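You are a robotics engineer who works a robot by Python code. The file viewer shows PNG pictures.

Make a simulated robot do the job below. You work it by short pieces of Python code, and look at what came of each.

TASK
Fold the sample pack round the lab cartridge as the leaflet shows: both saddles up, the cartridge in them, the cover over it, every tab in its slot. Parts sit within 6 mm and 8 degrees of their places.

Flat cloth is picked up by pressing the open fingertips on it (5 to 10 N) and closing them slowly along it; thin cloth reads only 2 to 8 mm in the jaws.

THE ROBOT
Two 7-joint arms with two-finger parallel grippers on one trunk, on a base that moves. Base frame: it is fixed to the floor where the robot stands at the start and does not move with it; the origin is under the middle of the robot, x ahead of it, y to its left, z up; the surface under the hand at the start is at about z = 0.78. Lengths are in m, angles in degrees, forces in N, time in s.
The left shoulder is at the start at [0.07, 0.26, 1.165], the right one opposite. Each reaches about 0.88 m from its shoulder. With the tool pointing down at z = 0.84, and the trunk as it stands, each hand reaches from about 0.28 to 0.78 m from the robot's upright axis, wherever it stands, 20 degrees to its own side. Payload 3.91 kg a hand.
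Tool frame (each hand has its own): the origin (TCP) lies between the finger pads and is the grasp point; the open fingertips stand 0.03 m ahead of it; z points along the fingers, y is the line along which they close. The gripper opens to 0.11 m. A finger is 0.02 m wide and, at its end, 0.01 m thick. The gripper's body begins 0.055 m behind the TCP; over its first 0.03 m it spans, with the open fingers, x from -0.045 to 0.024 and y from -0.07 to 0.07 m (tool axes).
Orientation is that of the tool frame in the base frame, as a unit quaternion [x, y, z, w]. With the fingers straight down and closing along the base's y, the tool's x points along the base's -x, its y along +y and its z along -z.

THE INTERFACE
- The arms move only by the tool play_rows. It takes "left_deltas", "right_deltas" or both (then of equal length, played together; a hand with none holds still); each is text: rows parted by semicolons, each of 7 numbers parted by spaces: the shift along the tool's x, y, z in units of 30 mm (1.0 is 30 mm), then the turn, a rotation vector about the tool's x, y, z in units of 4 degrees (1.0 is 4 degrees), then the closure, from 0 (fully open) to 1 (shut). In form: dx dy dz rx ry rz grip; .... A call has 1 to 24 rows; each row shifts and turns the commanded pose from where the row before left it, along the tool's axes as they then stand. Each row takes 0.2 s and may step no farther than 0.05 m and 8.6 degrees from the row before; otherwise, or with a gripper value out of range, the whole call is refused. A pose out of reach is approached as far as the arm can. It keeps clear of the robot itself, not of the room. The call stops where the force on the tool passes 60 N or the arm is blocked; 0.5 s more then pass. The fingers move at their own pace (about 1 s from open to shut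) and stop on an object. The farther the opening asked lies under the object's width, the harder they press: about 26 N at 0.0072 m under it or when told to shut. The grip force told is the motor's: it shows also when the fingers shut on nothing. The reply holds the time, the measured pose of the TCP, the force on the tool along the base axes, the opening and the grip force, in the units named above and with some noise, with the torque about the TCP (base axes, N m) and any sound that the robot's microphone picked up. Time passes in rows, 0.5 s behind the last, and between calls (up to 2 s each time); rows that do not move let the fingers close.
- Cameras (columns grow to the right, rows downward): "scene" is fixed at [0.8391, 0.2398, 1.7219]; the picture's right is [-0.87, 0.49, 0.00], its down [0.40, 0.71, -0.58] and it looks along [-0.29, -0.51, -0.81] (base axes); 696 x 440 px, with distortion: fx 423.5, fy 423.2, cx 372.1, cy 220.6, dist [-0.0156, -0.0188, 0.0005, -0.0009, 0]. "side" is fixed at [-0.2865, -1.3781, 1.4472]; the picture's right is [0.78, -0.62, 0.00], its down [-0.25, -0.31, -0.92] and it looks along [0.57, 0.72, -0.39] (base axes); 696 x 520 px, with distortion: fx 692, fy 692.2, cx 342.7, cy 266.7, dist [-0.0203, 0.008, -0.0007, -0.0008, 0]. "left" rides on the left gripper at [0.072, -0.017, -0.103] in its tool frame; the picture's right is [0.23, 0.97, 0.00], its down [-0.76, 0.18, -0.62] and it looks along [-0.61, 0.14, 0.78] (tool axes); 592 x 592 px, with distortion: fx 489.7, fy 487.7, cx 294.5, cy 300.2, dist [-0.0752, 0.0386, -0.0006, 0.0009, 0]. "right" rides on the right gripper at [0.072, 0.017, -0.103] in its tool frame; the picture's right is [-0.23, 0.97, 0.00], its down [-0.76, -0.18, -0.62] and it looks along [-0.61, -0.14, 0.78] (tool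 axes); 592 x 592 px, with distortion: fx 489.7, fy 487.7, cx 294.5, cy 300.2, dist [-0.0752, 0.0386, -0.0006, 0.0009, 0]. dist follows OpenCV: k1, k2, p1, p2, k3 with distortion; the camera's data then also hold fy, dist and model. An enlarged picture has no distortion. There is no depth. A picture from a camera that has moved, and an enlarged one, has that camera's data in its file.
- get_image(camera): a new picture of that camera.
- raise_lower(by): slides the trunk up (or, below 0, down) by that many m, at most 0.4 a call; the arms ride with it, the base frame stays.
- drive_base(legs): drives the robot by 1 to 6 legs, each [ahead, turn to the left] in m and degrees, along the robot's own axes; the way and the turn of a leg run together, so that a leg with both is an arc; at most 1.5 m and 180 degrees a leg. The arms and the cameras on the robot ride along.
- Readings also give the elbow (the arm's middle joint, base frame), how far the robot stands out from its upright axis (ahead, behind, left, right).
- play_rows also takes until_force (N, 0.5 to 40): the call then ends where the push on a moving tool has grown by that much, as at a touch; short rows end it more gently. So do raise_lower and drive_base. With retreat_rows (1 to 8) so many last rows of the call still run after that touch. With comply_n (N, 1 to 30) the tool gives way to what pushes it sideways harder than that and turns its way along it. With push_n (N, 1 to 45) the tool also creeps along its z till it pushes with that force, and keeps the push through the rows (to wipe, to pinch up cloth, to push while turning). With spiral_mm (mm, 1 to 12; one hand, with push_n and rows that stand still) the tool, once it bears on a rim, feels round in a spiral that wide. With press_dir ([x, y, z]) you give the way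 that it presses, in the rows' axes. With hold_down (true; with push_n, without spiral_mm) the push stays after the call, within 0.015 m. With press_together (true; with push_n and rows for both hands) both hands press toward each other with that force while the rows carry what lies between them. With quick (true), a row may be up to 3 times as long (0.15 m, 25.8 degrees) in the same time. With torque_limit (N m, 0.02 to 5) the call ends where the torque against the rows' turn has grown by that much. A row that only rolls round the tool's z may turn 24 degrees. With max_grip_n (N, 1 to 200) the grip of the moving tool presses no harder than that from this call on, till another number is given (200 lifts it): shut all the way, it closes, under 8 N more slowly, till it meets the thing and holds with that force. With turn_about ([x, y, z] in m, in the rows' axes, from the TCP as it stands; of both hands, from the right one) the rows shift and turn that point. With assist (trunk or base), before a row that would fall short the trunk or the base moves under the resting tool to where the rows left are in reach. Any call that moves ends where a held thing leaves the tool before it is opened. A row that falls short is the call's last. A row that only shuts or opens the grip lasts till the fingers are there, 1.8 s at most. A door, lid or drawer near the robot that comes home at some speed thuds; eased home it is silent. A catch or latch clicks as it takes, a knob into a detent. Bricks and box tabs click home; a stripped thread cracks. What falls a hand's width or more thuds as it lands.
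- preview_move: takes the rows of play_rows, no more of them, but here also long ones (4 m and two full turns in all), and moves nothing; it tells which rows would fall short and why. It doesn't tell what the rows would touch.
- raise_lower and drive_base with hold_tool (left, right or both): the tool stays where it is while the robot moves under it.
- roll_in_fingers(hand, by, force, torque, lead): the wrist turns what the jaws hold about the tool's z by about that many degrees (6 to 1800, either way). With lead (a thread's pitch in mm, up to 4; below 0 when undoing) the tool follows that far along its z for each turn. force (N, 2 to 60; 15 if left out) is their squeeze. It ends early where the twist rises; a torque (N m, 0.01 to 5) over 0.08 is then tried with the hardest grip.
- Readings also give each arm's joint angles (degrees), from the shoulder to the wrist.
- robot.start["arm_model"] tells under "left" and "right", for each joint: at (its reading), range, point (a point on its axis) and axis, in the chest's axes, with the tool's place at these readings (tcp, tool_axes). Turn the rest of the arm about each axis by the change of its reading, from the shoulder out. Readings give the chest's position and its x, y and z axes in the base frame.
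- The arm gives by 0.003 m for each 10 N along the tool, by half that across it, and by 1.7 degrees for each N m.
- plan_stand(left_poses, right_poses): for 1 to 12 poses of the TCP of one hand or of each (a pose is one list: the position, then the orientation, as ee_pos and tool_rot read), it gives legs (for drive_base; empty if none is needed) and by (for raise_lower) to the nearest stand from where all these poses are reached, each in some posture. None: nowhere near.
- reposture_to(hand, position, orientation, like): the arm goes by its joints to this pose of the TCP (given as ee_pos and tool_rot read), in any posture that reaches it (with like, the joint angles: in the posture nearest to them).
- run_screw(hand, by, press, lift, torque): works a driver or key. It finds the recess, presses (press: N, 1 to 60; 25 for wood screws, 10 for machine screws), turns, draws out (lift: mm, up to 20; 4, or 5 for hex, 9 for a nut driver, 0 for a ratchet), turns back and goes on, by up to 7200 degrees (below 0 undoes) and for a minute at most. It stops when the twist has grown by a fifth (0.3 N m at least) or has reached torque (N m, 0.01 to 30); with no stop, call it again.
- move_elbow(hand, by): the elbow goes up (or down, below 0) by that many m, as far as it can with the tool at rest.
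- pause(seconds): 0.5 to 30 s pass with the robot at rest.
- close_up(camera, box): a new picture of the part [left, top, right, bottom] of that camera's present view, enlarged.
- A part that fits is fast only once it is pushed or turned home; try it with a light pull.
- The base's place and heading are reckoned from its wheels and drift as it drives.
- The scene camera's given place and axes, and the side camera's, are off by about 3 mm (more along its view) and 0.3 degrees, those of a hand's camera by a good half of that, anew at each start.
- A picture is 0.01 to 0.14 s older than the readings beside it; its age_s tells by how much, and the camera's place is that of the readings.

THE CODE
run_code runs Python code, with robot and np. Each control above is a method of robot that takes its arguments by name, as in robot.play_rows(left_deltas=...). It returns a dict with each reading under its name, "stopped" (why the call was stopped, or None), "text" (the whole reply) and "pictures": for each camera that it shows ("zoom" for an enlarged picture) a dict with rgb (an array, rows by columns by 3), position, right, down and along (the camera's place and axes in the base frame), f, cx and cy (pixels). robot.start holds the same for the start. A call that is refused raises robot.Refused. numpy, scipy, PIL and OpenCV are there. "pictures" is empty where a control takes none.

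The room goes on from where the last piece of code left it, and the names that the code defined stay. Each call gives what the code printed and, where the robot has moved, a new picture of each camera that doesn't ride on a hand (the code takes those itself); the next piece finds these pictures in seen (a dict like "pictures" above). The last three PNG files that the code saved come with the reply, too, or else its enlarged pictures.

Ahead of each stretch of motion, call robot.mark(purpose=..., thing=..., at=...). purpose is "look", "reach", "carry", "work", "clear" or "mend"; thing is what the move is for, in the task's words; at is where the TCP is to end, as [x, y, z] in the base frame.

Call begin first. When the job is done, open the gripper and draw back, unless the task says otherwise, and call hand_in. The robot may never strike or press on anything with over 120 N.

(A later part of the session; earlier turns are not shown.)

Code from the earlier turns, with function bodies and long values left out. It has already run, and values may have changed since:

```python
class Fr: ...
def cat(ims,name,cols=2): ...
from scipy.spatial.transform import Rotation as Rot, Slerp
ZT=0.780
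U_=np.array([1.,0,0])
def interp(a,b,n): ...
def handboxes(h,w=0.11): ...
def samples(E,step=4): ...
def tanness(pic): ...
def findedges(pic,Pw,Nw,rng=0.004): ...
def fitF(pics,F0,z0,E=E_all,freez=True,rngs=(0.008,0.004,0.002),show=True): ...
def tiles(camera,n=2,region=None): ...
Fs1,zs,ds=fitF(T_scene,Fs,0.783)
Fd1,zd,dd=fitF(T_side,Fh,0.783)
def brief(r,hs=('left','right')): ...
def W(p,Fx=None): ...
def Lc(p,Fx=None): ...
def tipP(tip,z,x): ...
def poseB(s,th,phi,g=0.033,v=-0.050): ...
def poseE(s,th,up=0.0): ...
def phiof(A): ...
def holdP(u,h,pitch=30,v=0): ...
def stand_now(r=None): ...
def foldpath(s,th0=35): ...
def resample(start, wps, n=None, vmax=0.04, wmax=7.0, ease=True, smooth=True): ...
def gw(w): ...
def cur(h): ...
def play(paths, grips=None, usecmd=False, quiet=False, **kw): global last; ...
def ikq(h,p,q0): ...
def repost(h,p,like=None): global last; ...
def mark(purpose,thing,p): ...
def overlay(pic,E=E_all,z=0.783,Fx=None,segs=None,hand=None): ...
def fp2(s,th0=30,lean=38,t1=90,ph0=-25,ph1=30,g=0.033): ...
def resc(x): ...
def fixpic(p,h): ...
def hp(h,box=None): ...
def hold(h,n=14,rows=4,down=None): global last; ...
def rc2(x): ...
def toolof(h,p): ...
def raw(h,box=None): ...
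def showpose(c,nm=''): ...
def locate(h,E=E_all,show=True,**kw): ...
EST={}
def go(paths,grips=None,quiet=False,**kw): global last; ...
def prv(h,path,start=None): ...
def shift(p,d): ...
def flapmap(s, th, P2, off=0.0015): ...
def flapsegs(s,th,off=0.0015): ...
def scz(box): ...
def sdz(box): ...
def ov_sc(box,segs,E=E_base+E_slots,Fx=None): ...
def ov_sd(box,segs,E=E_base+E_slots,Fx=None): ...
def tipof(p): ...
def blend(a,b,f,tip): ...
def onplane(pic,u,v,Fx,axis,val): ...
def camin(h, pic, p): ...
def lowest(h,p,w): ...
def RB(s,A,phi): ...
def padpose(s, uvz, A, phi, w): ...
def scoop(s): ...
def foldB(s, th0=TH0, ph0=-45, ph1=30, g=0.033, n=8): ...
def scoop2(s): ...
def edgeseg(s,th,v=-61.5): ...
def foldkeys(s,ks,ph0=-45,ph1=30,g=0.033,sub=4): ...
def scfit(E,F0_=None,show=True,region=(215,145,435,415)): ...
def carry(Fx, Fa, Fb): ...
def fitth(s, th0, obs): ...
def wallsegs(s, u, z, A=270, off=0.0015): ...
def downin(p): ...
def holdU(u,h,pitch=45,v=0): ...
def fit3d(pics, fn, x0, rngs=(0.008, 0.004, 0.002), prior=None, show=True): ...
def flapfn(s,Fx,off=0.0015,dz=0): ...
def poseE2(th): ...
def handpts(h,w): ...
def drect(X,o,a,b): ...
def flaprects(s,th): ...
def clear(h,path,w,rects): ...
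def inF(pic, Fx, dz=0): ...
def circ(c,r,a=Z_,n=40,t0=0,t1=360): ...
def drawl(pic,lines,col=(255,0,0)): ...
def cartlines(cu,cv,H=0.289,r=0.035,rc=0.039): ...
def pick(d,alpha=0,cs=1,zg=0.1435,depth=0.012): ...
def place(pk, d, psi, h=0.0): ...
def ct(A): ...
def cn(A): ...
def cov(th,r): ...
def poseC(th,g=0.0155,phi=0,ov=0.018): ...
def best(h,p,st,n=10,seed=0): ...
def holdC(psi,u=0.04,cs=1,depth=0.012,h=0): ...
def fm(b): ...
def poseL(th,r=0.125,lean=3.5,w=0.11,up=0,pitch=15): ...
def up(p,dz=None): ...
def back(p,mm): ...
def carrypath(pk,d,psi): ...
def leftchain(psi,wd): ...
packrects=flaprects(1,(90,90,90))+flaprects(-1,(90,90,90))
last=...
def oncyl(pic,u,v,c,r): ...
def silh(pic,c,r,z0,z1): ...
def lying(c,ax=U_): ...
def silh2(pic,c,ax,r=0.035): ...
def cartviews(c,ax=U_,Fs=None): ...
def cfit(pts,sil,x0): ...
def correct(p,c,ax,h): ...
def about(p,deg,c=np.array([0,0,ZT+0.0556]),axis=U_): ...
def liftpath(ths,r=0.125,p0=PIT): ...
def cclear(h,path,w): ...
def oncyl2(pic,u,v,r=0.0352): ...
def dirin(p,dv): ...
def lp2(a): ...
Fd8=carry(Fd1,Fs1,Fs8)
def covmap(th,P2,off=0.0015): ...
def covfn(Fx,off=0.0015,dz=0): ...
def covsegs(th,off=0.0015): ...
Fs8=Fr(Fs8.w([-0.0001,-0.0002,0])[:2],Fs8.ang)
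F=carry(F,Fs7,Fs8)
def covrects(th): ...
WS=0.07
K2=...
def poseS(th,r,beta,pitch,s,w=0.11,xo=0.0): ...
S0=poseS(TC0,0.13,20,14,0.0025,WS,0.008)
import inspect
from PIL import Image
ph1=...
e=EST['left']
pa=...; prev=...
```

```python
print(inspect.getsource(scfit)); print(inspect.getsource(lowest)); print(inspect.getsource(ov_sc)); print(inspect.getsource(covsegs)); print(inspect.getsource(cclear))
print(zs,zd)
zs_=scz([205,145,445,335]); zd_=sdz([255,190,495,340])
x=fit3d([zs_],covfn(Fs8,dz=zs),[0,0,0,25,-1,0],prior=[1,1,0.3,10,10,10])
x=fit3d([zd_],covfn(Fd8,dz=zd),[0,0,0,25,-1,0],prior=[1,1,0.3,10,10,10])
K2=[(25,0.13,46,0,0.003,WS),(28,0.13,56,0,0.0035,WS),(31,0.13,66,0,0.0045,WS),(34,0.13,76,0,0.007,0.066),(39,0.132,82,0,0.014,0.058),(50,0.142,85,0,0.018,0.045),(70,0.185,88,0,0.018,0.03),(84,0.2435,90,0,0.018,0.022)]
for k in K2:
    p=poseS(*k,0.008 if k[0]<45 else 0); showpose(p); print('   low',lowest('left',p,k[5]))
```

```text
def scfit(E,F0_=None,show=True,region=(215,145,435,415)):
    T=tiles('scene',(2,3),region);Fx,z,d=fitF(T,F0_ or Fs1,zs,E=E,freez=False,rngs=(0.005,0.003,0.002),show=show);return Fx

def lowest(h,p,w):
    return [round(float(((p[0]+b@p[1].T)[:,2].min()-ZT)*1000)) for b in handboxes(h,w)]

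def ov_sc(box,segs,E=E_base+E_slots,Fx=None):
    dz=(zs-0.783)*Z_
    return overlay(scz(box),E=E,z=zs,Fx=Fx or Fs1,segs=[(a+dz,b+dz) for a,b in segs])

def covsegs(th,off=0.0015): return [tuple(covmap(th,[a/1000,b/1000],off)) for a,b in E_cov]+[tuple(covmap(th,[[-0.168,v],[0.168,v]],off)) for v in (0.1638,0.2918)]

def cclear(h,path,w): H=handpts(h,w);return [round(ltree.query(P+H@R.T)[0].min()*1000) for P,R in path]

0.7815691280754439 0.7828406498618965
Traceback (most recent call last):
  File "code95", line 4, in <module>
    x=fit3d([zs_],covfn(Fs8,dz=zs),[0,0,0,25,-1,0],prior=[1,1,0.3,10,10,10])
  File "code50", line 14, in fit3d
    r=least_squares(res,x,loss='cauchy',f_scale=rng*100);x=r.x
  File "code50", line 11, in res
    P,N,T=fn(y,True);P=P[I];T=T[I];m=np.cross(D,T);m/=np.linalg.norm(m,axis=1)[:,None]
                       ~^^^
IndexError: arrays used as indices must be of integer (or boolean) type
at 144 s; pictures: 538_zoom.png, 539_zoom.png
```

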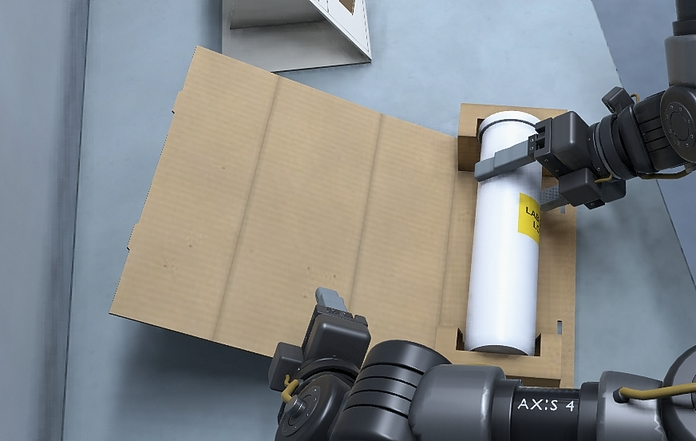

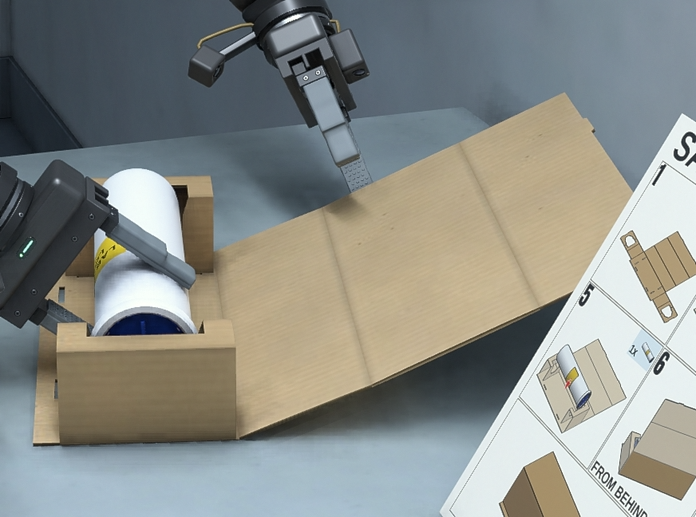

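```python
x=fit3d([zs_],covfn(Fs8,dz=zs-0.783),[0,0,0,25,-1,0],prior=[1,1,0.3,10,10,10])
x=fit3d([zd_],covfn(Fd8,dz=zd-0.783),[0,0,0,25,-1,0],prior=[1,1,0.3,10,10,10])
K2=[(25,0.13,46,0,0.003,WS),(28,0.13,56,0,0.0035,WS),(31,0.13,66,0,0.0045,WS),(34,0.13,76,0,0.007,0.066),(39,0.132,82,0,0.014,0.058),(50,0.142,85,0,0.018,0.045),(70,0.185,88,0,0.018,0.03),(84,0.2435,90,0,0.018,0.022)]
for k in K2:
    p=poseS(*k,0.008 if k[0]<45 else 0); showpose(p); print('   low',lowest('left',p,k[5]))
showpose(EST['left'])
```

```text
fit3d [ 0.91  0.97  0.47 23.34  3.06  0.42] n 132 mad 0.09
fit3d [-0.33  1.1  -0.35 22.23  3.31 -0.1 ] n 97 mad 0.07
 tip [-141.5  179.7   79.4] z [ 0.719  0.294 -0.63 ] x [-0.    -0.906 -0.423]
   low [79, 99, 138, 129, 146, 123, 46, 57, 98, 113]
 tip [-145.5  173.6   88.9] z [ 0.829  0.263 -0.494] x [-0.    -0.883 -0.469]
   low [71, 88, 133, 115, 126, 112, 51, 59, 110, 121]
 tip [-149.7  167.3   97.1] z [ 0.914  0.209 -0.349] x [-0.    -0.857 -0.515]
   low [62, 76, 127, 99, 104, 98, 57, 61, 119, 127]
 tip [-153.2  162.1  102.6] z [ 0.97   0.135 -0.201] x [ 0.    -0.829 -0.559]
   low [53, 63, 118, 82, 80, 80, 62, 62, 124, 127]
 tip [-150.1  156.7  109.2] z [ 0.99   0.088 -0.108] x [ 0.    -0.777 -0.629]
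   low [52, 60, 117, 74, 69, 65, 73, 71, 125, 127]
 tip [-148.1  140.3  122.7] z [ 0.996  0.067 -0.056] x [-0.    -0.643 -0.766]
   low [67, 72, 131, 80, 73, 56, 94, 91, 129, 129]
 tip [-149.5  115.   179.7] z [ 0.999  0.033 -0.012] x [ 0.    -0.342 -0.94 ]
   low [137, 137, 193, 135, 129, 86, 162, 159, 175, 174]
 tip [-150.    79.8  244.7] z [ 1.  0. -0.] x [ 0.    -0.105 -0.995]
   low [216, 213, 262, 205, 200, 141, 233, 230, 236, 234]
 tip [-141.5  180.7   78.7] z [ 0.719  0.276 -0.638] x [-0.    -0.918 -0.397]
at 144 s; pictures: none, as the robot has not moved
```

```python
EST['left']=shift(EST['left'],(1.2,2.0,0))
KP=[poseS(*k) for k in K2]
pa=[];ws=[];prev=EST['left'];pw=WS
for k,p,n in zip(K2[1:5],KP[1:5],(3,2,2,2)):
    for i in range(1,n+1):
        f=i/n;k0=K2[K2.index(k)-1];kk=[a+(b-a)*f for a,b in zip(k0,k)]
        pa.append(poseS(*kk));ws.append(kk[5])
print(np.round(ws,3))
ok=prv('left',pa+resample(pa[-1],KP[5:],n=12))
if ok:
    mark('work','cover',KP[-1])
    r=go({'left':pa},grips={'left':[gw(w) for w in ws]})
    Image.fromarray(raw('left')['rgb']).save('l.png')
```

```text
[0.07  0.07  0.07  0.07  0.07  0.068 0.066 0.062 0.058]
left left hand would fall short: row 8, 9 (row 8: the arm is stretched; short by 0.001 m and 3.0 degrees; another posture of the arm reaches the last pose; with assist the robot looks for a place from which the rows are in reach)
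at 144 s; pictures: scene, side
```

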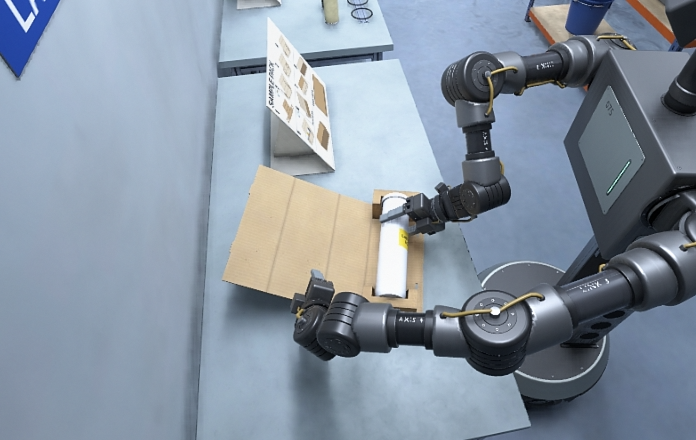

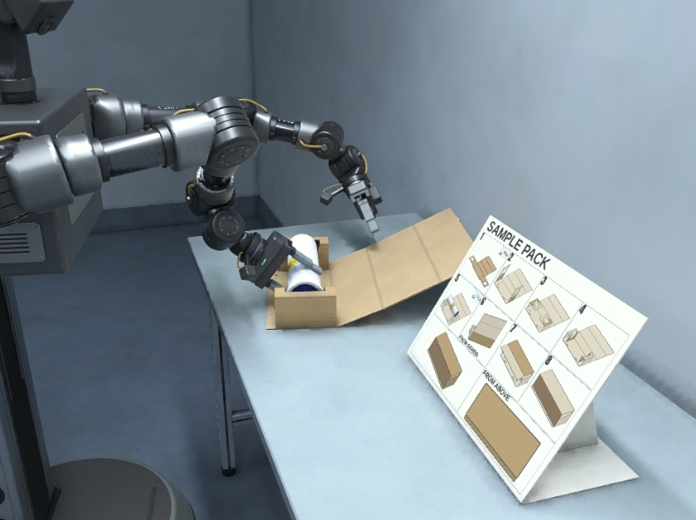

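```python
def kpath(K,ns):
    pa=[];ws=[]
    for k0,k,n in zip(K[:-1],K[1:],ns):
        for i in range(1,n+1):
            kk=[a+(b-a)*i/n for a,b in zip(k0,k)];pa.append(poseS(*kk));ws.append(kk[5])
    return pa,ws
for b3,b4,b5 in [(74,77,81),(73,75,80),(72,74,79)]:
    K2=[(25,0.13,46,0,0.003,WS),(28,0.13,56,0,0.0035,WS),(31,0.13,66,0,0.0045,WS),(35,0.13,b3,0,0.007,0.066),(41,0.132,b4,0,0.014,0.058),(50,0.142,b5,0,0.018,0.045),(70,0.185,87,0,0.018,0.03),(84,0.2435,90,0,0.018,0.022)]
    pa,ws=kpath(K2,(3,2,2,2,2,5,5))
    if prv('left',pa): break
print(K2)
```

```text
left every row is in reach
[(25, 0.13, 46, 0, 0.003, 0.07), (28, 0.13, 56, 0, 0.0035, 0.07), (31, 0.13, 66, 0, 0.0045, 0.07), (35, 0.13, 74, 0, 0.007, 0.066), (41, 0.132, 77, 0, 0.014, 0.058), (50, 0.142, 81, 0, 0.018, 0.045), (70, 0.185, 87, 0, 0.018, 0.03), (84, 0.2435, 90, 0, 0.018, 0.022)]
at 144 s; pictures: scene, side
```

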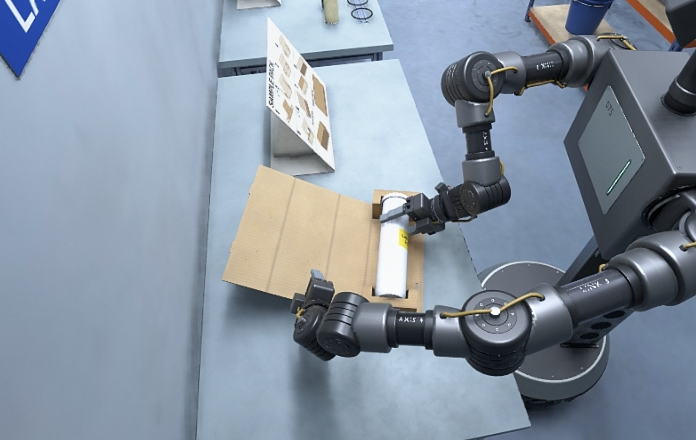

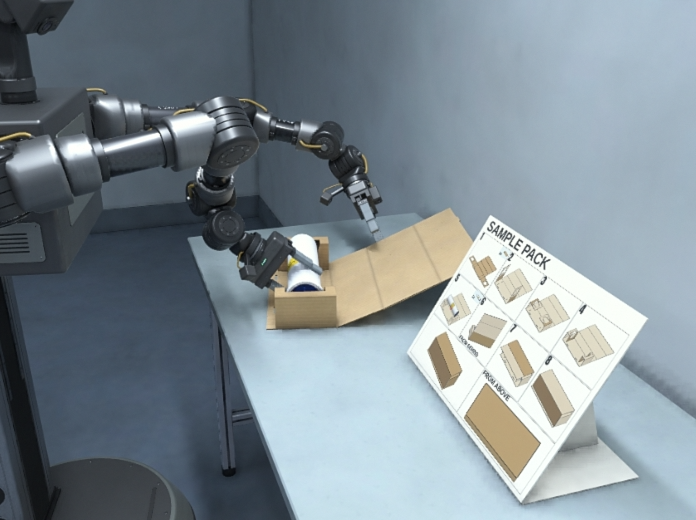

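```python
mark('work','cover',pa[-1])
r=go({'left':pa[:11]},grips={'left':[gw(w) for w in ws[:11]]})
Image.fromarray(raw('left')['rgb']).save('l.png')
```

```text
t 147.0 stopped None
  left tip [-140.9  141.3  121. ] z [ 0.987  0.118 -0.107] x [-0.007 -0.64  -0.768] f [-0.4  0.6 -3.2] tq [-0.    0.06  0.03] w 0.0457 gf 1.5 q [ 73.  24. -94.  23. -13.  86.  98.]
  right tip [63.9 12.3 45.4] z [-0.001  0.799 -0.601] x [1.    0.003 0.002] f [ 5.2 -0.9 20.1] tq [ 0.24  0.07 -0.17] w 0.0695 gf 25.8 q [ 100.  -20. -130.  100.  -77.  -41.  132.]
   ["left joints allow a turn about the tool's z of: [300.0, -80.0]"]
   err left [ 5.8 -0.1 -0.6] [ 0.21  0.4  -0.11]
at 147 s; pictures: scene, side, l.png
```

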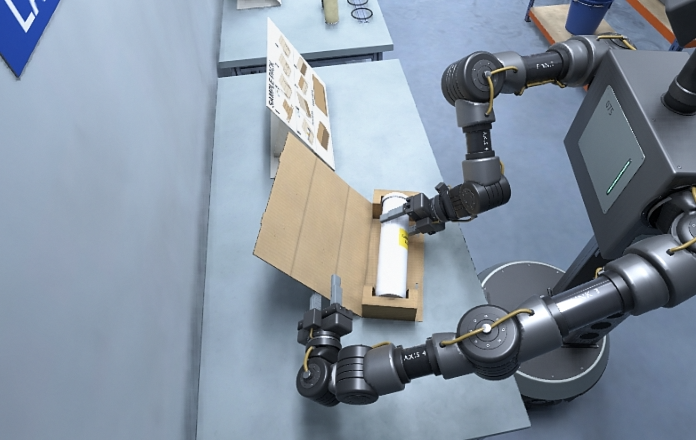

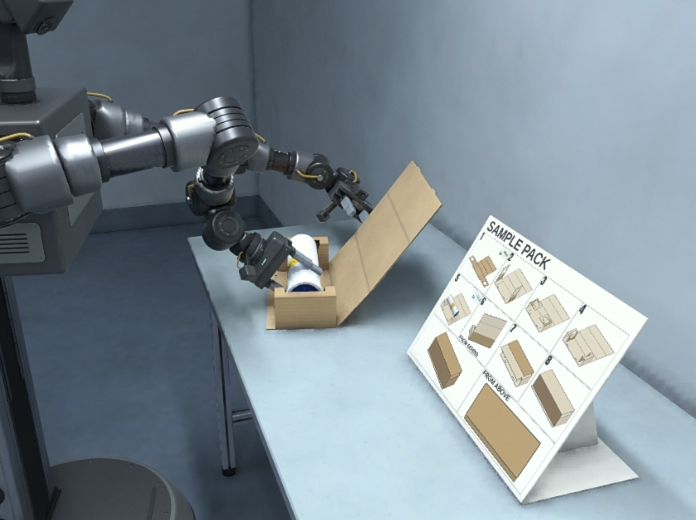

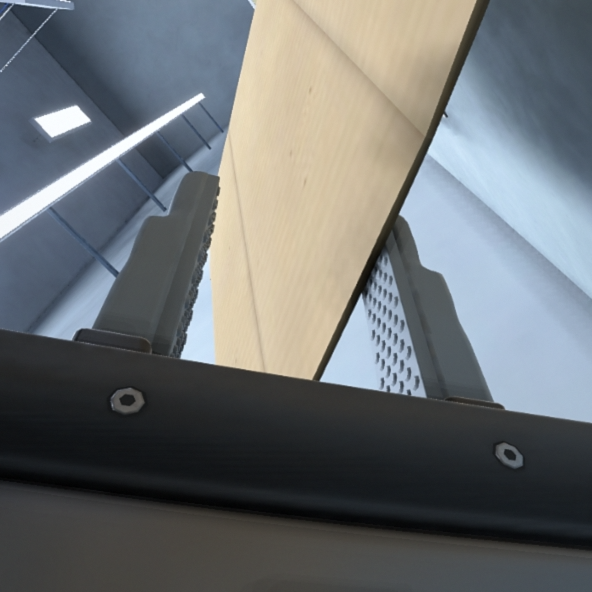

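```python
EST['left']=shift(EST['left'],(5.5,0,0))
def poseS2(t1,t2,t3,r,b,s,w): return poseS((t1,t2,t3),r,b,0,s,w)
K3=[(50,0,0,0.142,81,0.0235,0.045),(68,5,0,0.185,87,0.0235,0.03),(82,8,1,0.2435,90,0.0235,0.02)]
pa=[];ws=[]
for k0,k,fs in [(K3[0],K3[1],[0.12,0.32,0.54,0.77,1]),(K3[1],K3[2],[0.22,0.44,0.64,0.82,0.94,1])]:
    for f in fs:
        kk=[a+(b-a)*f for a,b in zip(k0,k)];pa.append(poseS2(*kk));ws.append(kk[-1])
print([round(np.linalg.norm(a[0]-b[0])*1000) for a,b in zip([EST['left']]+pa,pa)])
if prv('left',pa):
    mark('work','cover',pa[-1])
    r=go({'left':pa},grips={'left':[gw(w) for w in ws]})
    Image.fromarray(raw('left')['rgb']).save('l.png')
```

```text
[6, 11, 13, 15, 16, 16, 17, 16, 15, 10, 5]
left every row is in reach
t 149.9 stopped None
  left tip [-144.2   68.5  243.3] z [ 1.     0.001 -0.005] x [-0.005  0.017 -1.   ] f [ 1.3  2.1 -1.1] tq [-0.01  0.02  0.01] w 0.0203 gf 0.4 q [ 79.  45. -90.  64.  -4.  74.  75.]
  right tip [63.2 12.3 45.4] z [-0.008  0.801 -0.599] x [ 1.     0.009 -0.   ] f [ 4.9 -0.6 19.5] tq [ 0.26 -0.02 -0.05] w 0.0695 gf 26.0 q [ 100.  -20. -130.  100.  -77.  -42.  131.]
   ["left joints allow a turn about the tool's z of: [320.0, -170.0]"]
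   err left [ 0.3 -0.5 -0.4] [-0.01  0.3   0.07]
at 150 s; pictures: scene, side, l.png
```

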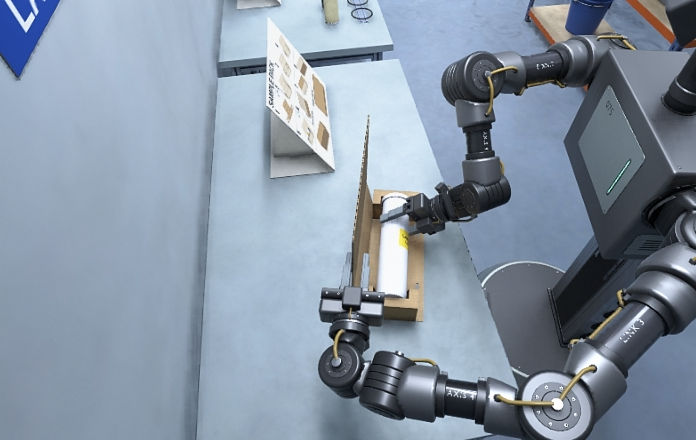

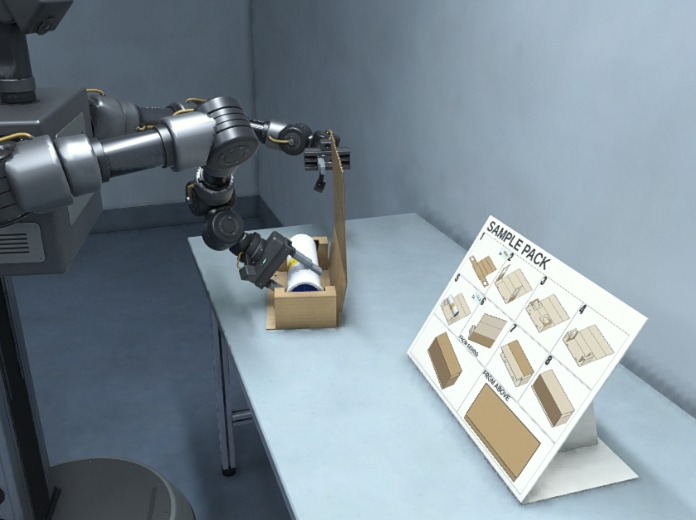

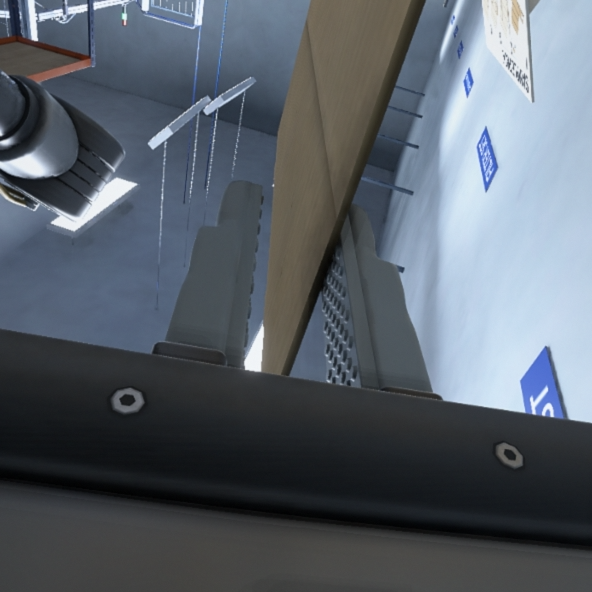

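```python
zd_=sdz([235,115,425,340]); zs_=scz([300,100,460,340])
xd=fit3d([zd_],covfn(Fd8,dz=zd-0.783),[0,0,0,83,8,1],prior=[1,1,0.5,10,10,10])
th=tuple(xd[3:6])
hl=camin('left',raw('left',[200,0,500,400]),cur('left'))
def fsegs(p,w):
    S=[]
    for sy in (-1,1):
        c=[p[0]+p[1]@np.array([sx*0.01,sy*w/2,z]) for sx,z in [(-1,-0.02),(-1,0.03),(1,0.03),(1,-0.02)]]
        S+=list(zip(c[:-1],c[1:]))
    return S
im1=overlay(hl,E=[],Fx=F,segs=covsegs(th)+fsegs(cur('left'),0.0203))
im2=ov_sd([235,115,425,340],covsegs(th),Fx=Fd8)
cat([im1,im2],'o.png')
```

```text
fit3d [-0.   -0.    0.   83.16  8.1   1.04] n 3 mad 0.00
at 150 s; pictures: o.png
```

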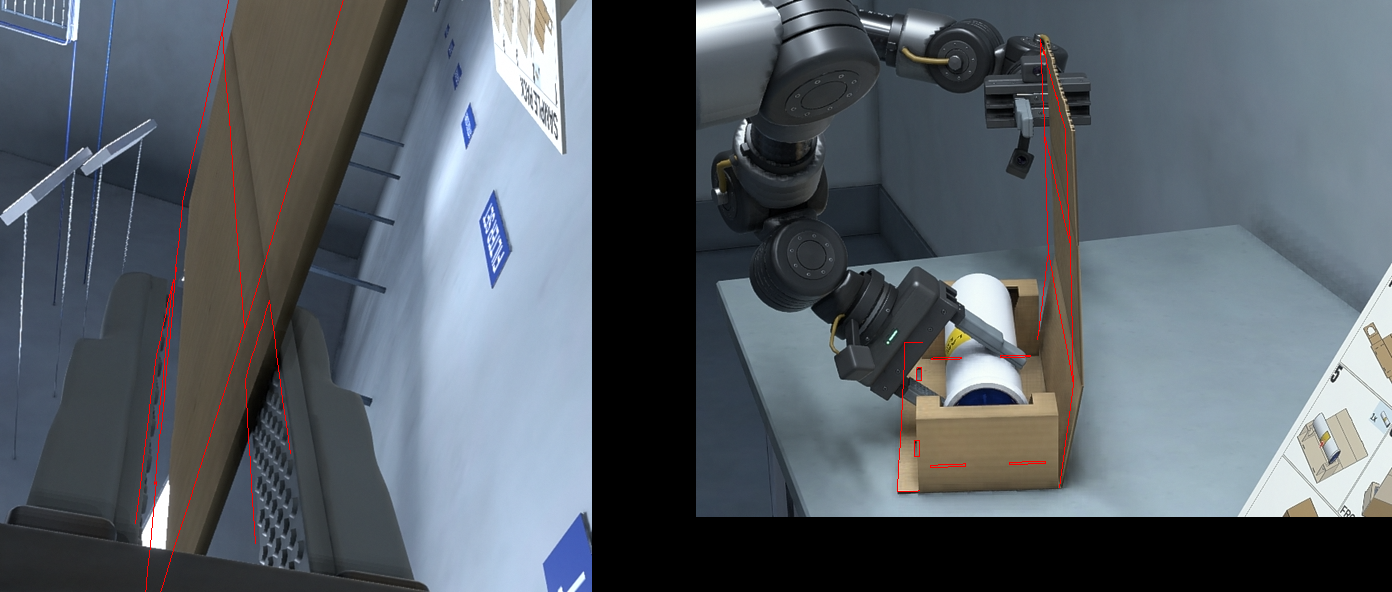

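```python
z1=raw('left',[280,130,400,330])
p=cur('left');hz=camin('left',z1,p)
im=np.clip((z1['rgb'].astype(float)/255)**0.6*255*1.2,0,255).astype(np.uint8)
Image.fromarray(im).save('o.png')
def toolray(pic,p,px):
    P,R=W(p);Rc=np.stack([pic['right'],pic['down'],pic['along']],1)
    d=Rc@np.array([(px[0]-pic['cx'])/pic['f'],(px[1]-pic['cy'])/pic['f'],1]);return R.T@(pic['position']-P),R.T@d
def ony(pic,p,px,y):
    o,d=toolray(pic,p,px);return np.round((o+d*(y-o[1])/d[1])*1000,1)
print(z1['rgb'].shape)
```

```text
(592, 592, 3)
at 150 s; pictures: o.png
```

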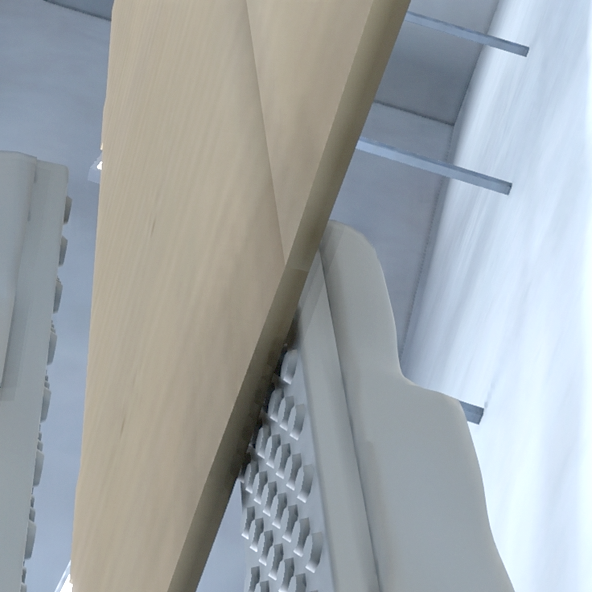

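```python
for y in (0.007,0.008,0.009):
    print(y,'crease@edge inner',ony(hz,p,(285,266),y),'crease far',ony(hz,p,(247,5),y),'edge outer',ony(hz,p,(306,275),y+0.003),'edge inner low',ony(hz,p,(168,590),y),'edge outer low',ony(hz,p,(194,590),y+0.003))
for y in (0.0101,0.011,0.012):
    print('pad near edge',ony(hz,p,(298,330),y),ony(hz,p,(335,590),y),'pad far',ony(hz,p,(241,480),y),ony(hz,p,(245,590),y))
```

```text
0.007 crease@edge inner [18.   7.   2.9] crease far [17.2  7.  66.8] edge outer [15.2 10.   7.3] edge inner low [-24.1   7.    8.3] edge outer low [-24.9  10.    9.9]
0.008 crease@edge inner [15.6  8.   7.4] crease far [14.8  8.  74.1] edge outer [13.  11.  11.5] edge inner low [-28.3   8.   13.1] edge outer low [-28.6  11.   14.2]
0.009 crease@edge inner [13.2  9.  12. ] crease far [12.4  9.  81.3] edge outer [10.8 12.  15.7] edge inner low [-32.5   9.   17.8] edge outer low [-32.4  12.   18.5]
pad near edge [11.6 10.1  4.1] [ 11.7  10.1 -29.6] pad far [-6.9 10.1  6.2] [-8.  10.1 -8.4]
pad near edge [ 9.5 11.   7.7] [  9.6  11.  -27.1] pad far [-9.7 11.   9.9] [-10.7  11.   -5.1]
pad near edge [ 7.2 12.  11.7] [  7.3  12.  -24.4] pad far [-12.7  12.   14. ] [-13.8  12.   -1.6]
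at 150 s; pictures: none, as the robot has not moved
```

```python
G3=0.015;OV=0.0235
def pC(th): return poseC(th,G3,0,OV)
from scipy.optimize import least_squares as lsq
def thof(p,x0=(85,10,1)):
    def res(th):
        q=pC(tuple(th));return np.r_[(q[0]-p[0])[1:]*1000,np.degrees(Rot.from_matrix(q[1]@p[1].T).as_rotvec())[0]]
    return lsq(res,x0).x
print('now',thof(EST['left']).round(1))
for th in [(85,10,1),(87,14,6),(89,20,14),(89.5,24,22)]:
    showpose(pC(th))
showpose(EST['left'])
# clearance of the cover to the right hand
from scipy.spatial import cKDTree
H=handpts('right',0.0695);pr=cur('right');HP=pr[0]+H@pr[1].T
g2=np.array([[u,v] for u in np.linspace(-0.168,0.168,35) for v in np.linspace(0.0638,0.393,50)])
for th in [(89,20,14),(89.5,24,22),(90,30,30),(90,38,48)]:
    print(th,round(cKDTree(covmap(th,g2)).query(HP)[0].min()*1000))
print(np.round(F.l(np.array(last['right_elbow']))*1000) if 'right_elbow' in last else [k for k in last if 'elbow' in k])
```

```text
now [84.1  8.1 -1.2]
 tip [-144.5   59.8  243.6] z [1. 0. 0.] x [-0.     0.105 -0.995]
 tip [-144.5   40.2  241.4] z [1. 0. 0.] x [-0.     0.292 -0.956]
 tip [-144.5   15.7  235.1] z [1. 0. 0.] x [-0.     0.545 -0.839]
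 tip [-144.5    2.9  229.4] z [1. 0. 0.] x [-0.     0.713 -0.701]
 tip [-144.5   68.9  243.9] z [1. 0. 0.] x [-0.     0.017 -1.   ]
(89, 20, 14) 25
(89.5, 24, 22) 24
(90, 30, 30) 23
(90, 38, 48) 8
[ 192. -136. 1188.]
at 150 s; pictures: none, as the robot has not moved
```

```python
e=EST['left']
mark('work','cover',pC((89.5,24,20)))
r=go({'left':[e]},grips={'left':1},max_grip_n=200)
ths=[(84.8,9,0),(86.2,11.5,2.5),(87.6,15,6.5),(88.7,18.5,11),(89.3,21.5,15.5),(89.5,23.3,18.6),(89.5,24,20)]
pa=[pC(t) for t in ths]
if last['left_width']>0.0005 and prv('left',pa):
    r=go({'left':pa})
Image.fromarray(raw('left')['rgb']).save('l.png')
```

```text
t 150.5 stopped None
  left tip [-144.3   68.4  243.6] z [ 1.     0.001 -0.005] x [-0.005  0.024 -1.   ] f [0.7 1.3 0.5] tq [ 0.07 -0.04 -0.02] w 0.002 gf 25.6 q [ 79.  45. -90.  64.  -4.  74.  75.]
  right tip [63.2 12.3 45.4] z [-0.008  0.801 -0.599] x [ 1.     0.009 -0.   ] f [ 3.5  0.2 18.9] tq [ 0.21  0.04 -0.05] w 0.0695 gf 25.8 q [ 100.  -20. -130.  100.  -77.  -42.  131.]
   ["left joints allow a turn about the tool's z of: [320.0, -170.0]"]
   err left [ 0.2 -0.6 -0.1] [0.35 0.29 0.07]
left every row is in reach
Traceback (most recent call last):
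  File "code105", line 7, in <module>
    r=go({'left':pa})
  File "code27", line 35, in go
    r=robot.play_rows(**args,**kw);last=r
Refused: row 3 steps farther than a row can; nothing moved
at 151 s; pictures: scene, side
```

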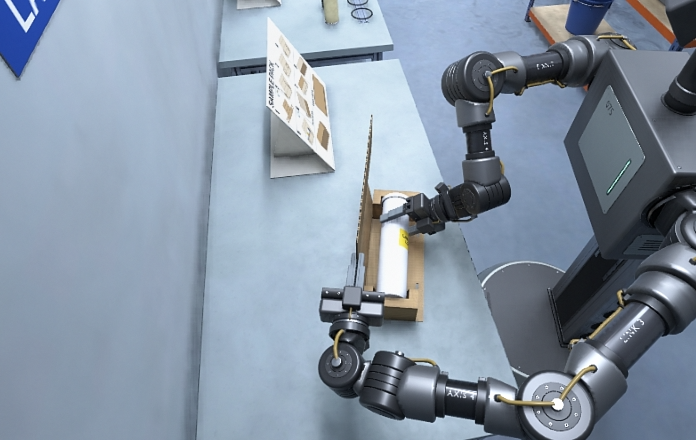

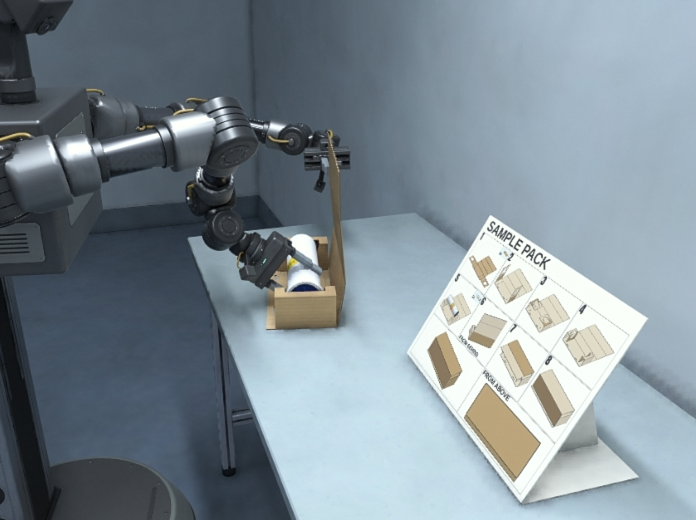

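```python
from scipy.interpolate import PchipInterpolator
def thpath(keys,step=7.0,ein=True,eout=True):
    K=np.array(keys,float);s=K.sum(1);f=PchipInterpolator(s,K);tot=s[-1]-s[0]
    n=int(np.ceil(tot/step+(0.8 if ein else 0)+(1.0 if eout else 0)));w=np.ones(n)
    if ein: w[0]=0.4;w[1]=0.8
    if eout: w[-1]=0.3;w[-2]=0.7
    return [tuple(x) for x in f(s[0]+np.cumsum(w)/w.sum()*tot)]
ths=thpath([(84.1,8.1,-1.2),(86.2,11.5,2.5),(88.7,18.5,11),(89.5,24,20)],6.5)
print(np.round(ths,1))
r=go({'left':[pC(t) for t in ths]})
Image.fromarray(raw('left')['rgb']).save('l.png')
a=sdz([235,115,425,340]);Image.fromarray(a['rgb']).save('o.png')
```

```text
[[84.7  9.  -0.3]
 [85.8 10.7  1.6]
 [86.9 13.   4.2]
 [87.8 15.3  6.9]
 [88.5 17.6  9.8]
 [89.  19.8 12.9]
 [89.3 21.9 16.3]
 [89.5 23.4 18.9]
 [89.5 24.  20. ]]
t 152.8 stopped None
  left tip [-143.3    2.2  229.1] z [ 1.     0.003 -0.003] x [-0.004  0.687 -0.727] f [ 0.8  0.6 -0.3] tq [-0.17  0.11  0.1 ] w 0.0016 gf 25.4 q [  83.   54. -106.   82.   20.   65.   44.]
  right tip [63.2 12.1 45.4] z [-0.005  0.8   -0.599] x [1.    0.007 0.   ] f [ 3.4  0.7 17.9] tq [ 0.24  0.   -0.04] w 0.0695 gf 26.2 q [ 101.  -20. -130.  100.  -78.  -41.  131.]
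   ["left joints allow a turn about the tool's z of: [250.0, -190.0]"]
   err left [ 1.2 -1.1 -0.6] [-0.1   0.19  0.15]
at 153 s; pictures: scene, side, l.png, o.png
```

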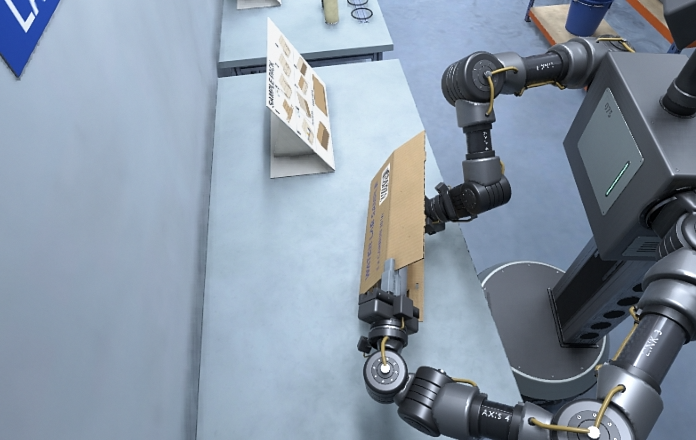

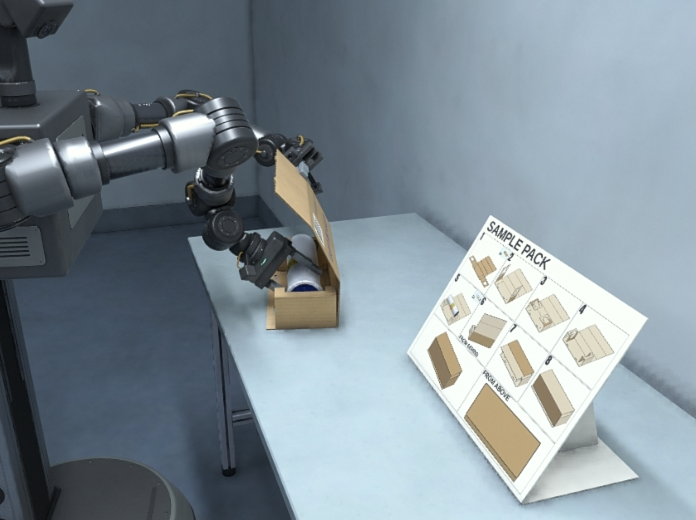

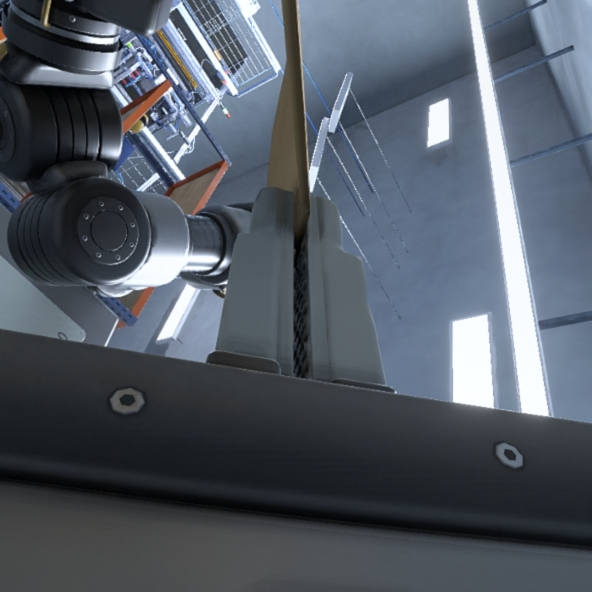

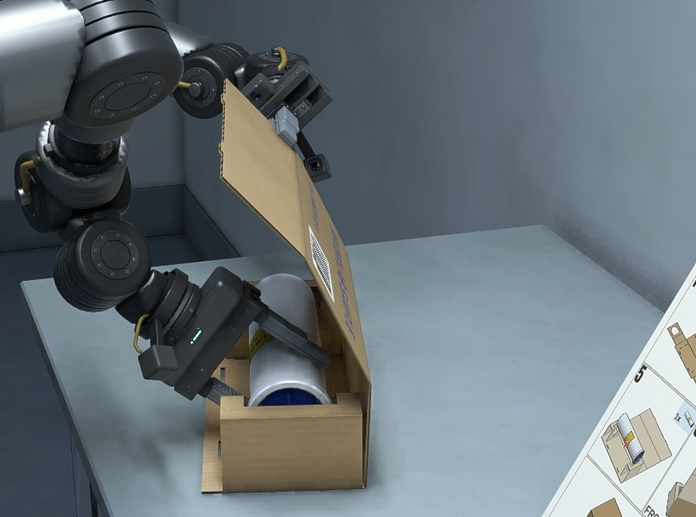

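```python
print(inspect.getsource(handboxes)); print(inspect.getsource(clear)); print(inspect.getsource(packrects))
a=sdz([280,270,335,305]);Image.fromarray(np.clip((a['rgb']/255.)**0.6*255*1.2,0,255).astype(np.uint8)).save('o.png')
THN=(89.5,24,20)
ctree=cKDTree(covmap(THN,np.array([[u,v] for u in np.linspace(-0.168,0.168,70) for v in np.linspace(0.0638,0.393,70)])))
def covclear(h,path,w,tree=None):
    H=handpts(h,w);tree=tree or ctree
    # add wrist as a cylinder
    Hw=np.array([[0.045*np.cos(a),0.045*np.sin(a),-z] for a in np.linspace(0,6.28,12) for z in np.linspace(0.1,0.26,9)])
    H=np.r_[H,Hw]
    return [round(tree.query(P+H@R.T)[0].min()*1000) for P,R in path]
showpose(cur('right'));showpose(EST['right'])
for nm,wp in {'old':[back(holdC(40,0.065,1),20),back(holdC(28,0.065,1),55),shift(back(holdC(25,0.065,1),70),(150,-20,30))],
 'a':[back(holdC(46,0.065,1),25),back(holdC(40,0.065,1),60),shift(back(holdC(36,0.065,1),70),(150,-20,10))],
 'b':[back(holdC(48,0.065,1),25),back(holdC(46,0.068,1),60),shift(back(holdC(42,0.065,1),70),(150,-10,10))]}.items():
    pa=resample(holdC(49,0.065,1,0.013),wp,vmax=0.03)
    print(nm,covclear('right',pa,0.08));prv('right',[holdC(49,0.065,1,0.013)]+pa)
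```

```text
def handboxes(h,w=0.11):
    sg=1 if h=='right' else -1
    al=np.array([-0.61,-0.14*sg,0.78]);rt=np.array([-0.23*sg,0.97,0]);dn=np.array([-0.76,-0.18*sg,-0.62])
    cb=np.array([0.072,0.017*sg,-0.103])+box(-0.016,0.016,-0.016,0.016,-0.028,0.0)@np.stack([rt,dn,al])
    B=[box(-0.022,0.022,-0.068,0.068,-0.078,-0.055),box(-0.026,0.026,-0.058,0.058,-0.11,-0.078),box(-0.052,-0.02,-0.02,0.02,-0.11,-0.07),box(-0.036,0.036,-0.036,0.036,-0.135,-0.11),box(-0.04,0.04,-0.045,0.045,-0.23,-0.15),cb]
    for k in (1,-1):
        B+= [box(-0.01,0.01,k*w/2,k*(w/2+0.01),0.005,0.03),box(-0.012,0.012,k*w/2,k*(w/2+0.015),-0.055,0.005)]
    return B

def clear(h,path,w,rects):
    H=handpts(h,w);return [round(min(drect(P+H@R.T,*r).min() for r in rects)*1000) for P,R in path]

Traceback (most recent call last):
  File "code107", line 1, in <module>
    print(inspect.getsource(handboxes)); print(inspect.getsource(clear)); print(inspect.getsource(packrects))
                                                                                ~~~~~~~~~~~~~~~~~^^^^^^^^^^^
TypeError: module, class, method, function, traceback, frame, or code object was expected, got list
at 153 s; pictures: none, as the robot has not moved
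```

```python
ab=sdz([280,270,335,305]);Image.fromarray(np.clip((ab['rgb']/255.)**0.6*255*1.2,0,255).astype(np.uint8)).save('o.png')
THN=(89.5,24,20)
ctree=cKDTree(covmap(THN,np.array([[u,v] for u in np.linspace(-0.168,0.168,70) for v in np.linspace(0.0638,0.393,70)])))
def covclear(h,path,w,tree=None):
    H=handpts(h,w);tree=tree or ctree
    return [round(tree.query(P+H@R.T)[0].min()*1000) for P,R in path]
showpose(cur('right'));showpose(EST['right'])
print(len(packrects))
for nm,wp in {'old':[back(holdC(40,0.065,1),20),back(holdC(28,0.065,1),55),shift(back(holdC(25,0.065,1),70),(150,-20,30))],
 'a':[back(holdC(46,0.065,1),25),back(holdC(40,0.065,1),60),shift(back(holdC(36,0.065,1),70),(150,-20,10))],
 'b':[back(holdC(48,0.065,1),25),back(holdC(46,0.068,1),60),shift(back(holdC(42,0.065,1),70),(150,-10,10))]}.items():
    pa=resample(holdC(49,0.065,1,0.013),wp,vmax=0.03)
    print(nm,covclear('right',pa,0.08),clear('right',pa,0.08,packrects));prv('right',[holdC(49,0.065,1,0.013)]+pa)
```

```text
tip [63.2 12.1 45.4] z [-0.005  0.8   -0.599] x [1.    0.007 0.   ]
 tip [65.  10.2 48.2] z [ 0.     0.788 -0.616] x [1. 0. 0.]
6
old [23, 28, 29, 20, 12, 10, 6, 4, 1, 13, 20] [40, 44, 44, 40, 25, 16, 25, 34, 45, 57, 64]
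right every row is in reach
a [27, 35, 40, 43, 42, 41, 41, 40, 43, 47] [42, 44, 40, 24, 7, 12, 18, 26, 40, 47]
right every row is in reach
b [28, 37, 45, 49, 50, 50, 51, 51, 52, 55] [42, 43, 39, 22, 5, 7, 10, 18, 33, 41]
right every row is in reach
at 153 s; pictures: scene, side, o.png
```

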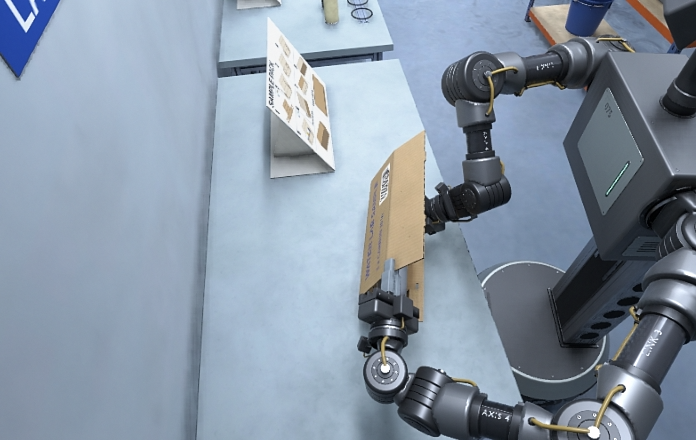

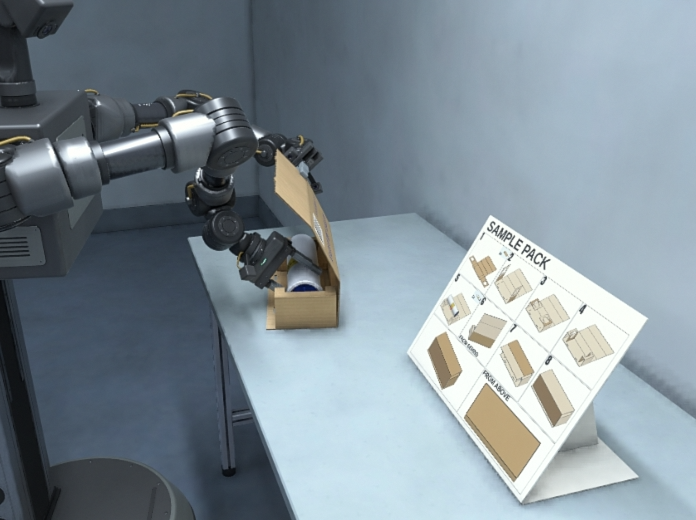

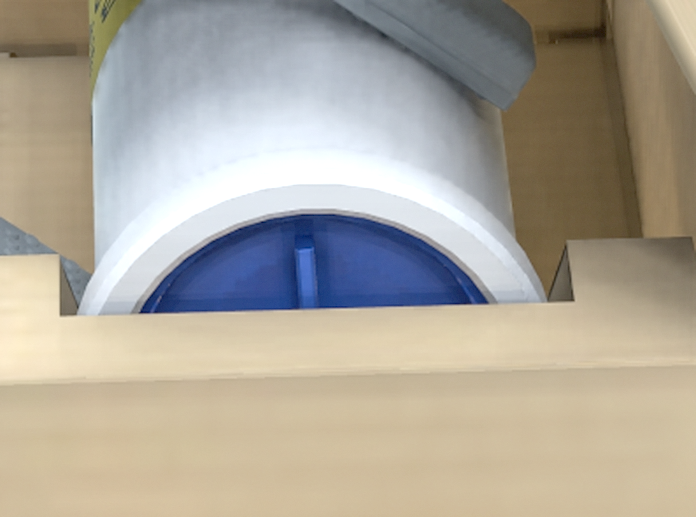

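```python
c=cur('right');Rn=EST['right'][1]
c0=(c[0]+0.03*c[1][:,2]-0.03*Rn[:,2],Rn)
EST['right']=shift(c0,(-0.5,1.2,-3.7))
def rollC(p,deg):
    ax=np.array([0,0,ZT+0.0556]);Rr=Rot.from_rotvec(np.radians(deg)*U_).as_matrix();return (ax+Rr@(p[0]-ax),Rr@p[1])
e1=shift(c0,(0,0.2,-0.7));e2=rollC(e1,-3.6)
showpose(e2);showpose(holdC(48.4,0.065,1,0.013))
wp=[back(holdC(47,0.065,1),25),back(holdC(43,0.067,1),72),shift(back(holdC(41,0.065,1),95),(60,-5,0)),shift(back(holdC(38,0.065,1),95),(185,-20,5))]
pa=resample(e2,wp,vmax=0.035)
print(covclear('right',pa,0.085),clear('right',pa,0.085,packrects))
ok=prv('right',[e1,e2]+pa)
# clearance of the waiting hand to the cover's later sweep
for th in [(90,38,48),(90,50,62),(90,60,74),(90,78,90),(90,90,90)]:
    print(th,covclear('right',pa[-1:],0.085,cKDTree(covmap(th,g2))))
showpose(pa[-1])
```

```text
tip [63.2 11.6 44. ] z [ 0.     0.748 -0.664] x [1. 0. 0.]
 tip [65.   9.7 47. ] z [ 0.     0.748 -0.664] x [1. 0. 0.]
[25, 36, 44, 50, 49, 48, 47, 54, 68, 76] [43, 43, 39, 27, 31, 38, 43, 61, 79, 87]
right every row is in reach
(90, 38, 48) [31]
(90, 50, 62) [60]
(90, 60, 74) [71]
(90, 78, 90) [78]
(90, 90, 90) [83]
 tip [250.  -71.1 126. ] z [ 0.     0.616 -0.788] x [1. 0. 0.]
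at 153 s; pictures: scene, side
```

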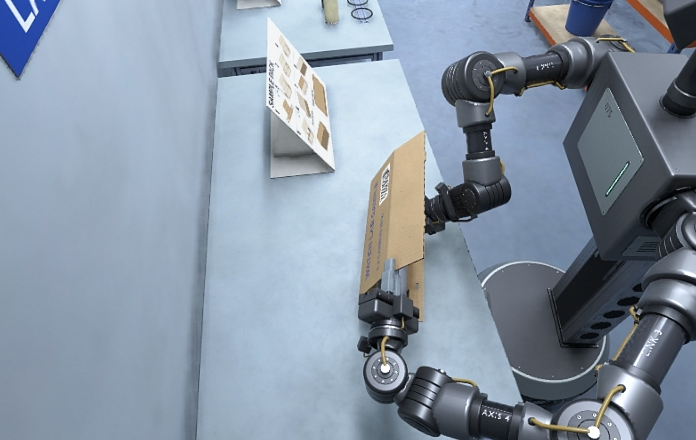

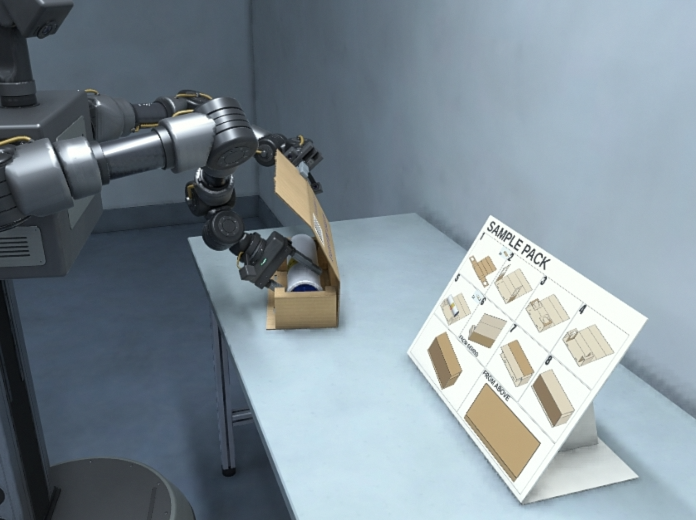

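```python
mark('carry','cartridge',e2)
r=go({'right':[e1,rollC(e1,-1.8),e2]})
if not r['stopped']:
    mark('clear','cartridge',pa[-1])
    r=go({'right':[e2]},grips={'right':gw(0.079)})
    if last['right_width']>0.076:
        gs=[gw(0.079)]*4+[gw(w) for w in np.linspace(0.085,0.11,len(pa)-4)]
        r=go({'right':pa},grips={'right':gs})
ab=sdz([280,270,335,305]);Image.fromarray(np.clip((ab['rgb']/255.)**0.6*255*1.2,0,255).astype(np.uint8)).save('o2.png')
Image.fromarray(raw('right')['rgb']).save('r.png')
a=sdz([235,115,425,340]);Image.fromarray(a['rgb']).save('o.png')
```

```text
t 153.8 stopped None
  left tip [-143.6    2.3  229.2] z [ 1.    -0.002 -0.003] x [-0.001  0.688 -0.726] f [ 2.2 -1.1  1.8] tq [-0.15  0.04 -0.03] w 0.0016 gf 26.4 q [  83.   55. -106.   82.   20.   65.   44.]
  right tip [62.3 10.8 45.9] z [-0.006  0.761 -0.648] x [1.    0.008 0.   ] f [0.2 4.  9.6] tq [ 0.27  0.07 -0.09] w 0.0695 gf 26.0 q [ 102.  -18. -128.  100.  -75.  -38.  127.]
   ["right joints allow a turn about the tool's z of: [50.0, -300.0]"]
   err right [-0.7 -1.3  1.5] [1.18 0.   0.47]
t 155.5 stopped None
  left tip [-143.6    3.   228.9] z [ 1.     0.    -0.001] x [-0.001  0.687 -0.726] f [ 1.9 -1.2  3.4] tq [-0.11  0.09 -0.08] w 0.0016 gf 26.2 q [  83.   55. -106.   82.   20.   65.   44.]
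  right tip [62.2 12.2 42.9] z [-0.004  0.75  -0.661] x [1.    0.008 0.003] f [-0.4  0.1  0. ] tq [ 0.03  0.03 -0.01] w 0.0793 gf 0.0 q [ 102.  -17. -127.  100.  -74.  -37.  126.]
   ["right joints allow a turn about the tool's z of: [50.0, -300.0]"]
   err right [-0.9  0.5 -1.2] [ 0.21 -0.18  0.43]
t 157.8 stopped None
  left tip [-144.     3.   228.4] z [ 1.     0.001 -0.   ] x [-0.001  0.685 -0.728] f [-0.  -1.2  2.6] tq [-0.16 -0.05 -0.19] w 0.0016 gf 26.1 q [  82.   54. -106.   81.   20.   66.   44.]
  right tip [251.  -71.4 122. ] z [-0.011  0.618 -0.786] x [ 1.     0.015 -0.002] f [0.6 0.9 0. ] tq [0.   0.01 0.  ] w 0.1098 gf 0.0 q [ 119.    6. -131.  142.  -71.  -37.  135.]
   ["right joints allow a turn about the tool's z of: [40.0, -300.0]"]
   err right [ 1.3 -0.4 -4. ] [0.2  0.1  0.86]
at 158 s; pictures: scene, side, o2.png, r.png, o.png
```

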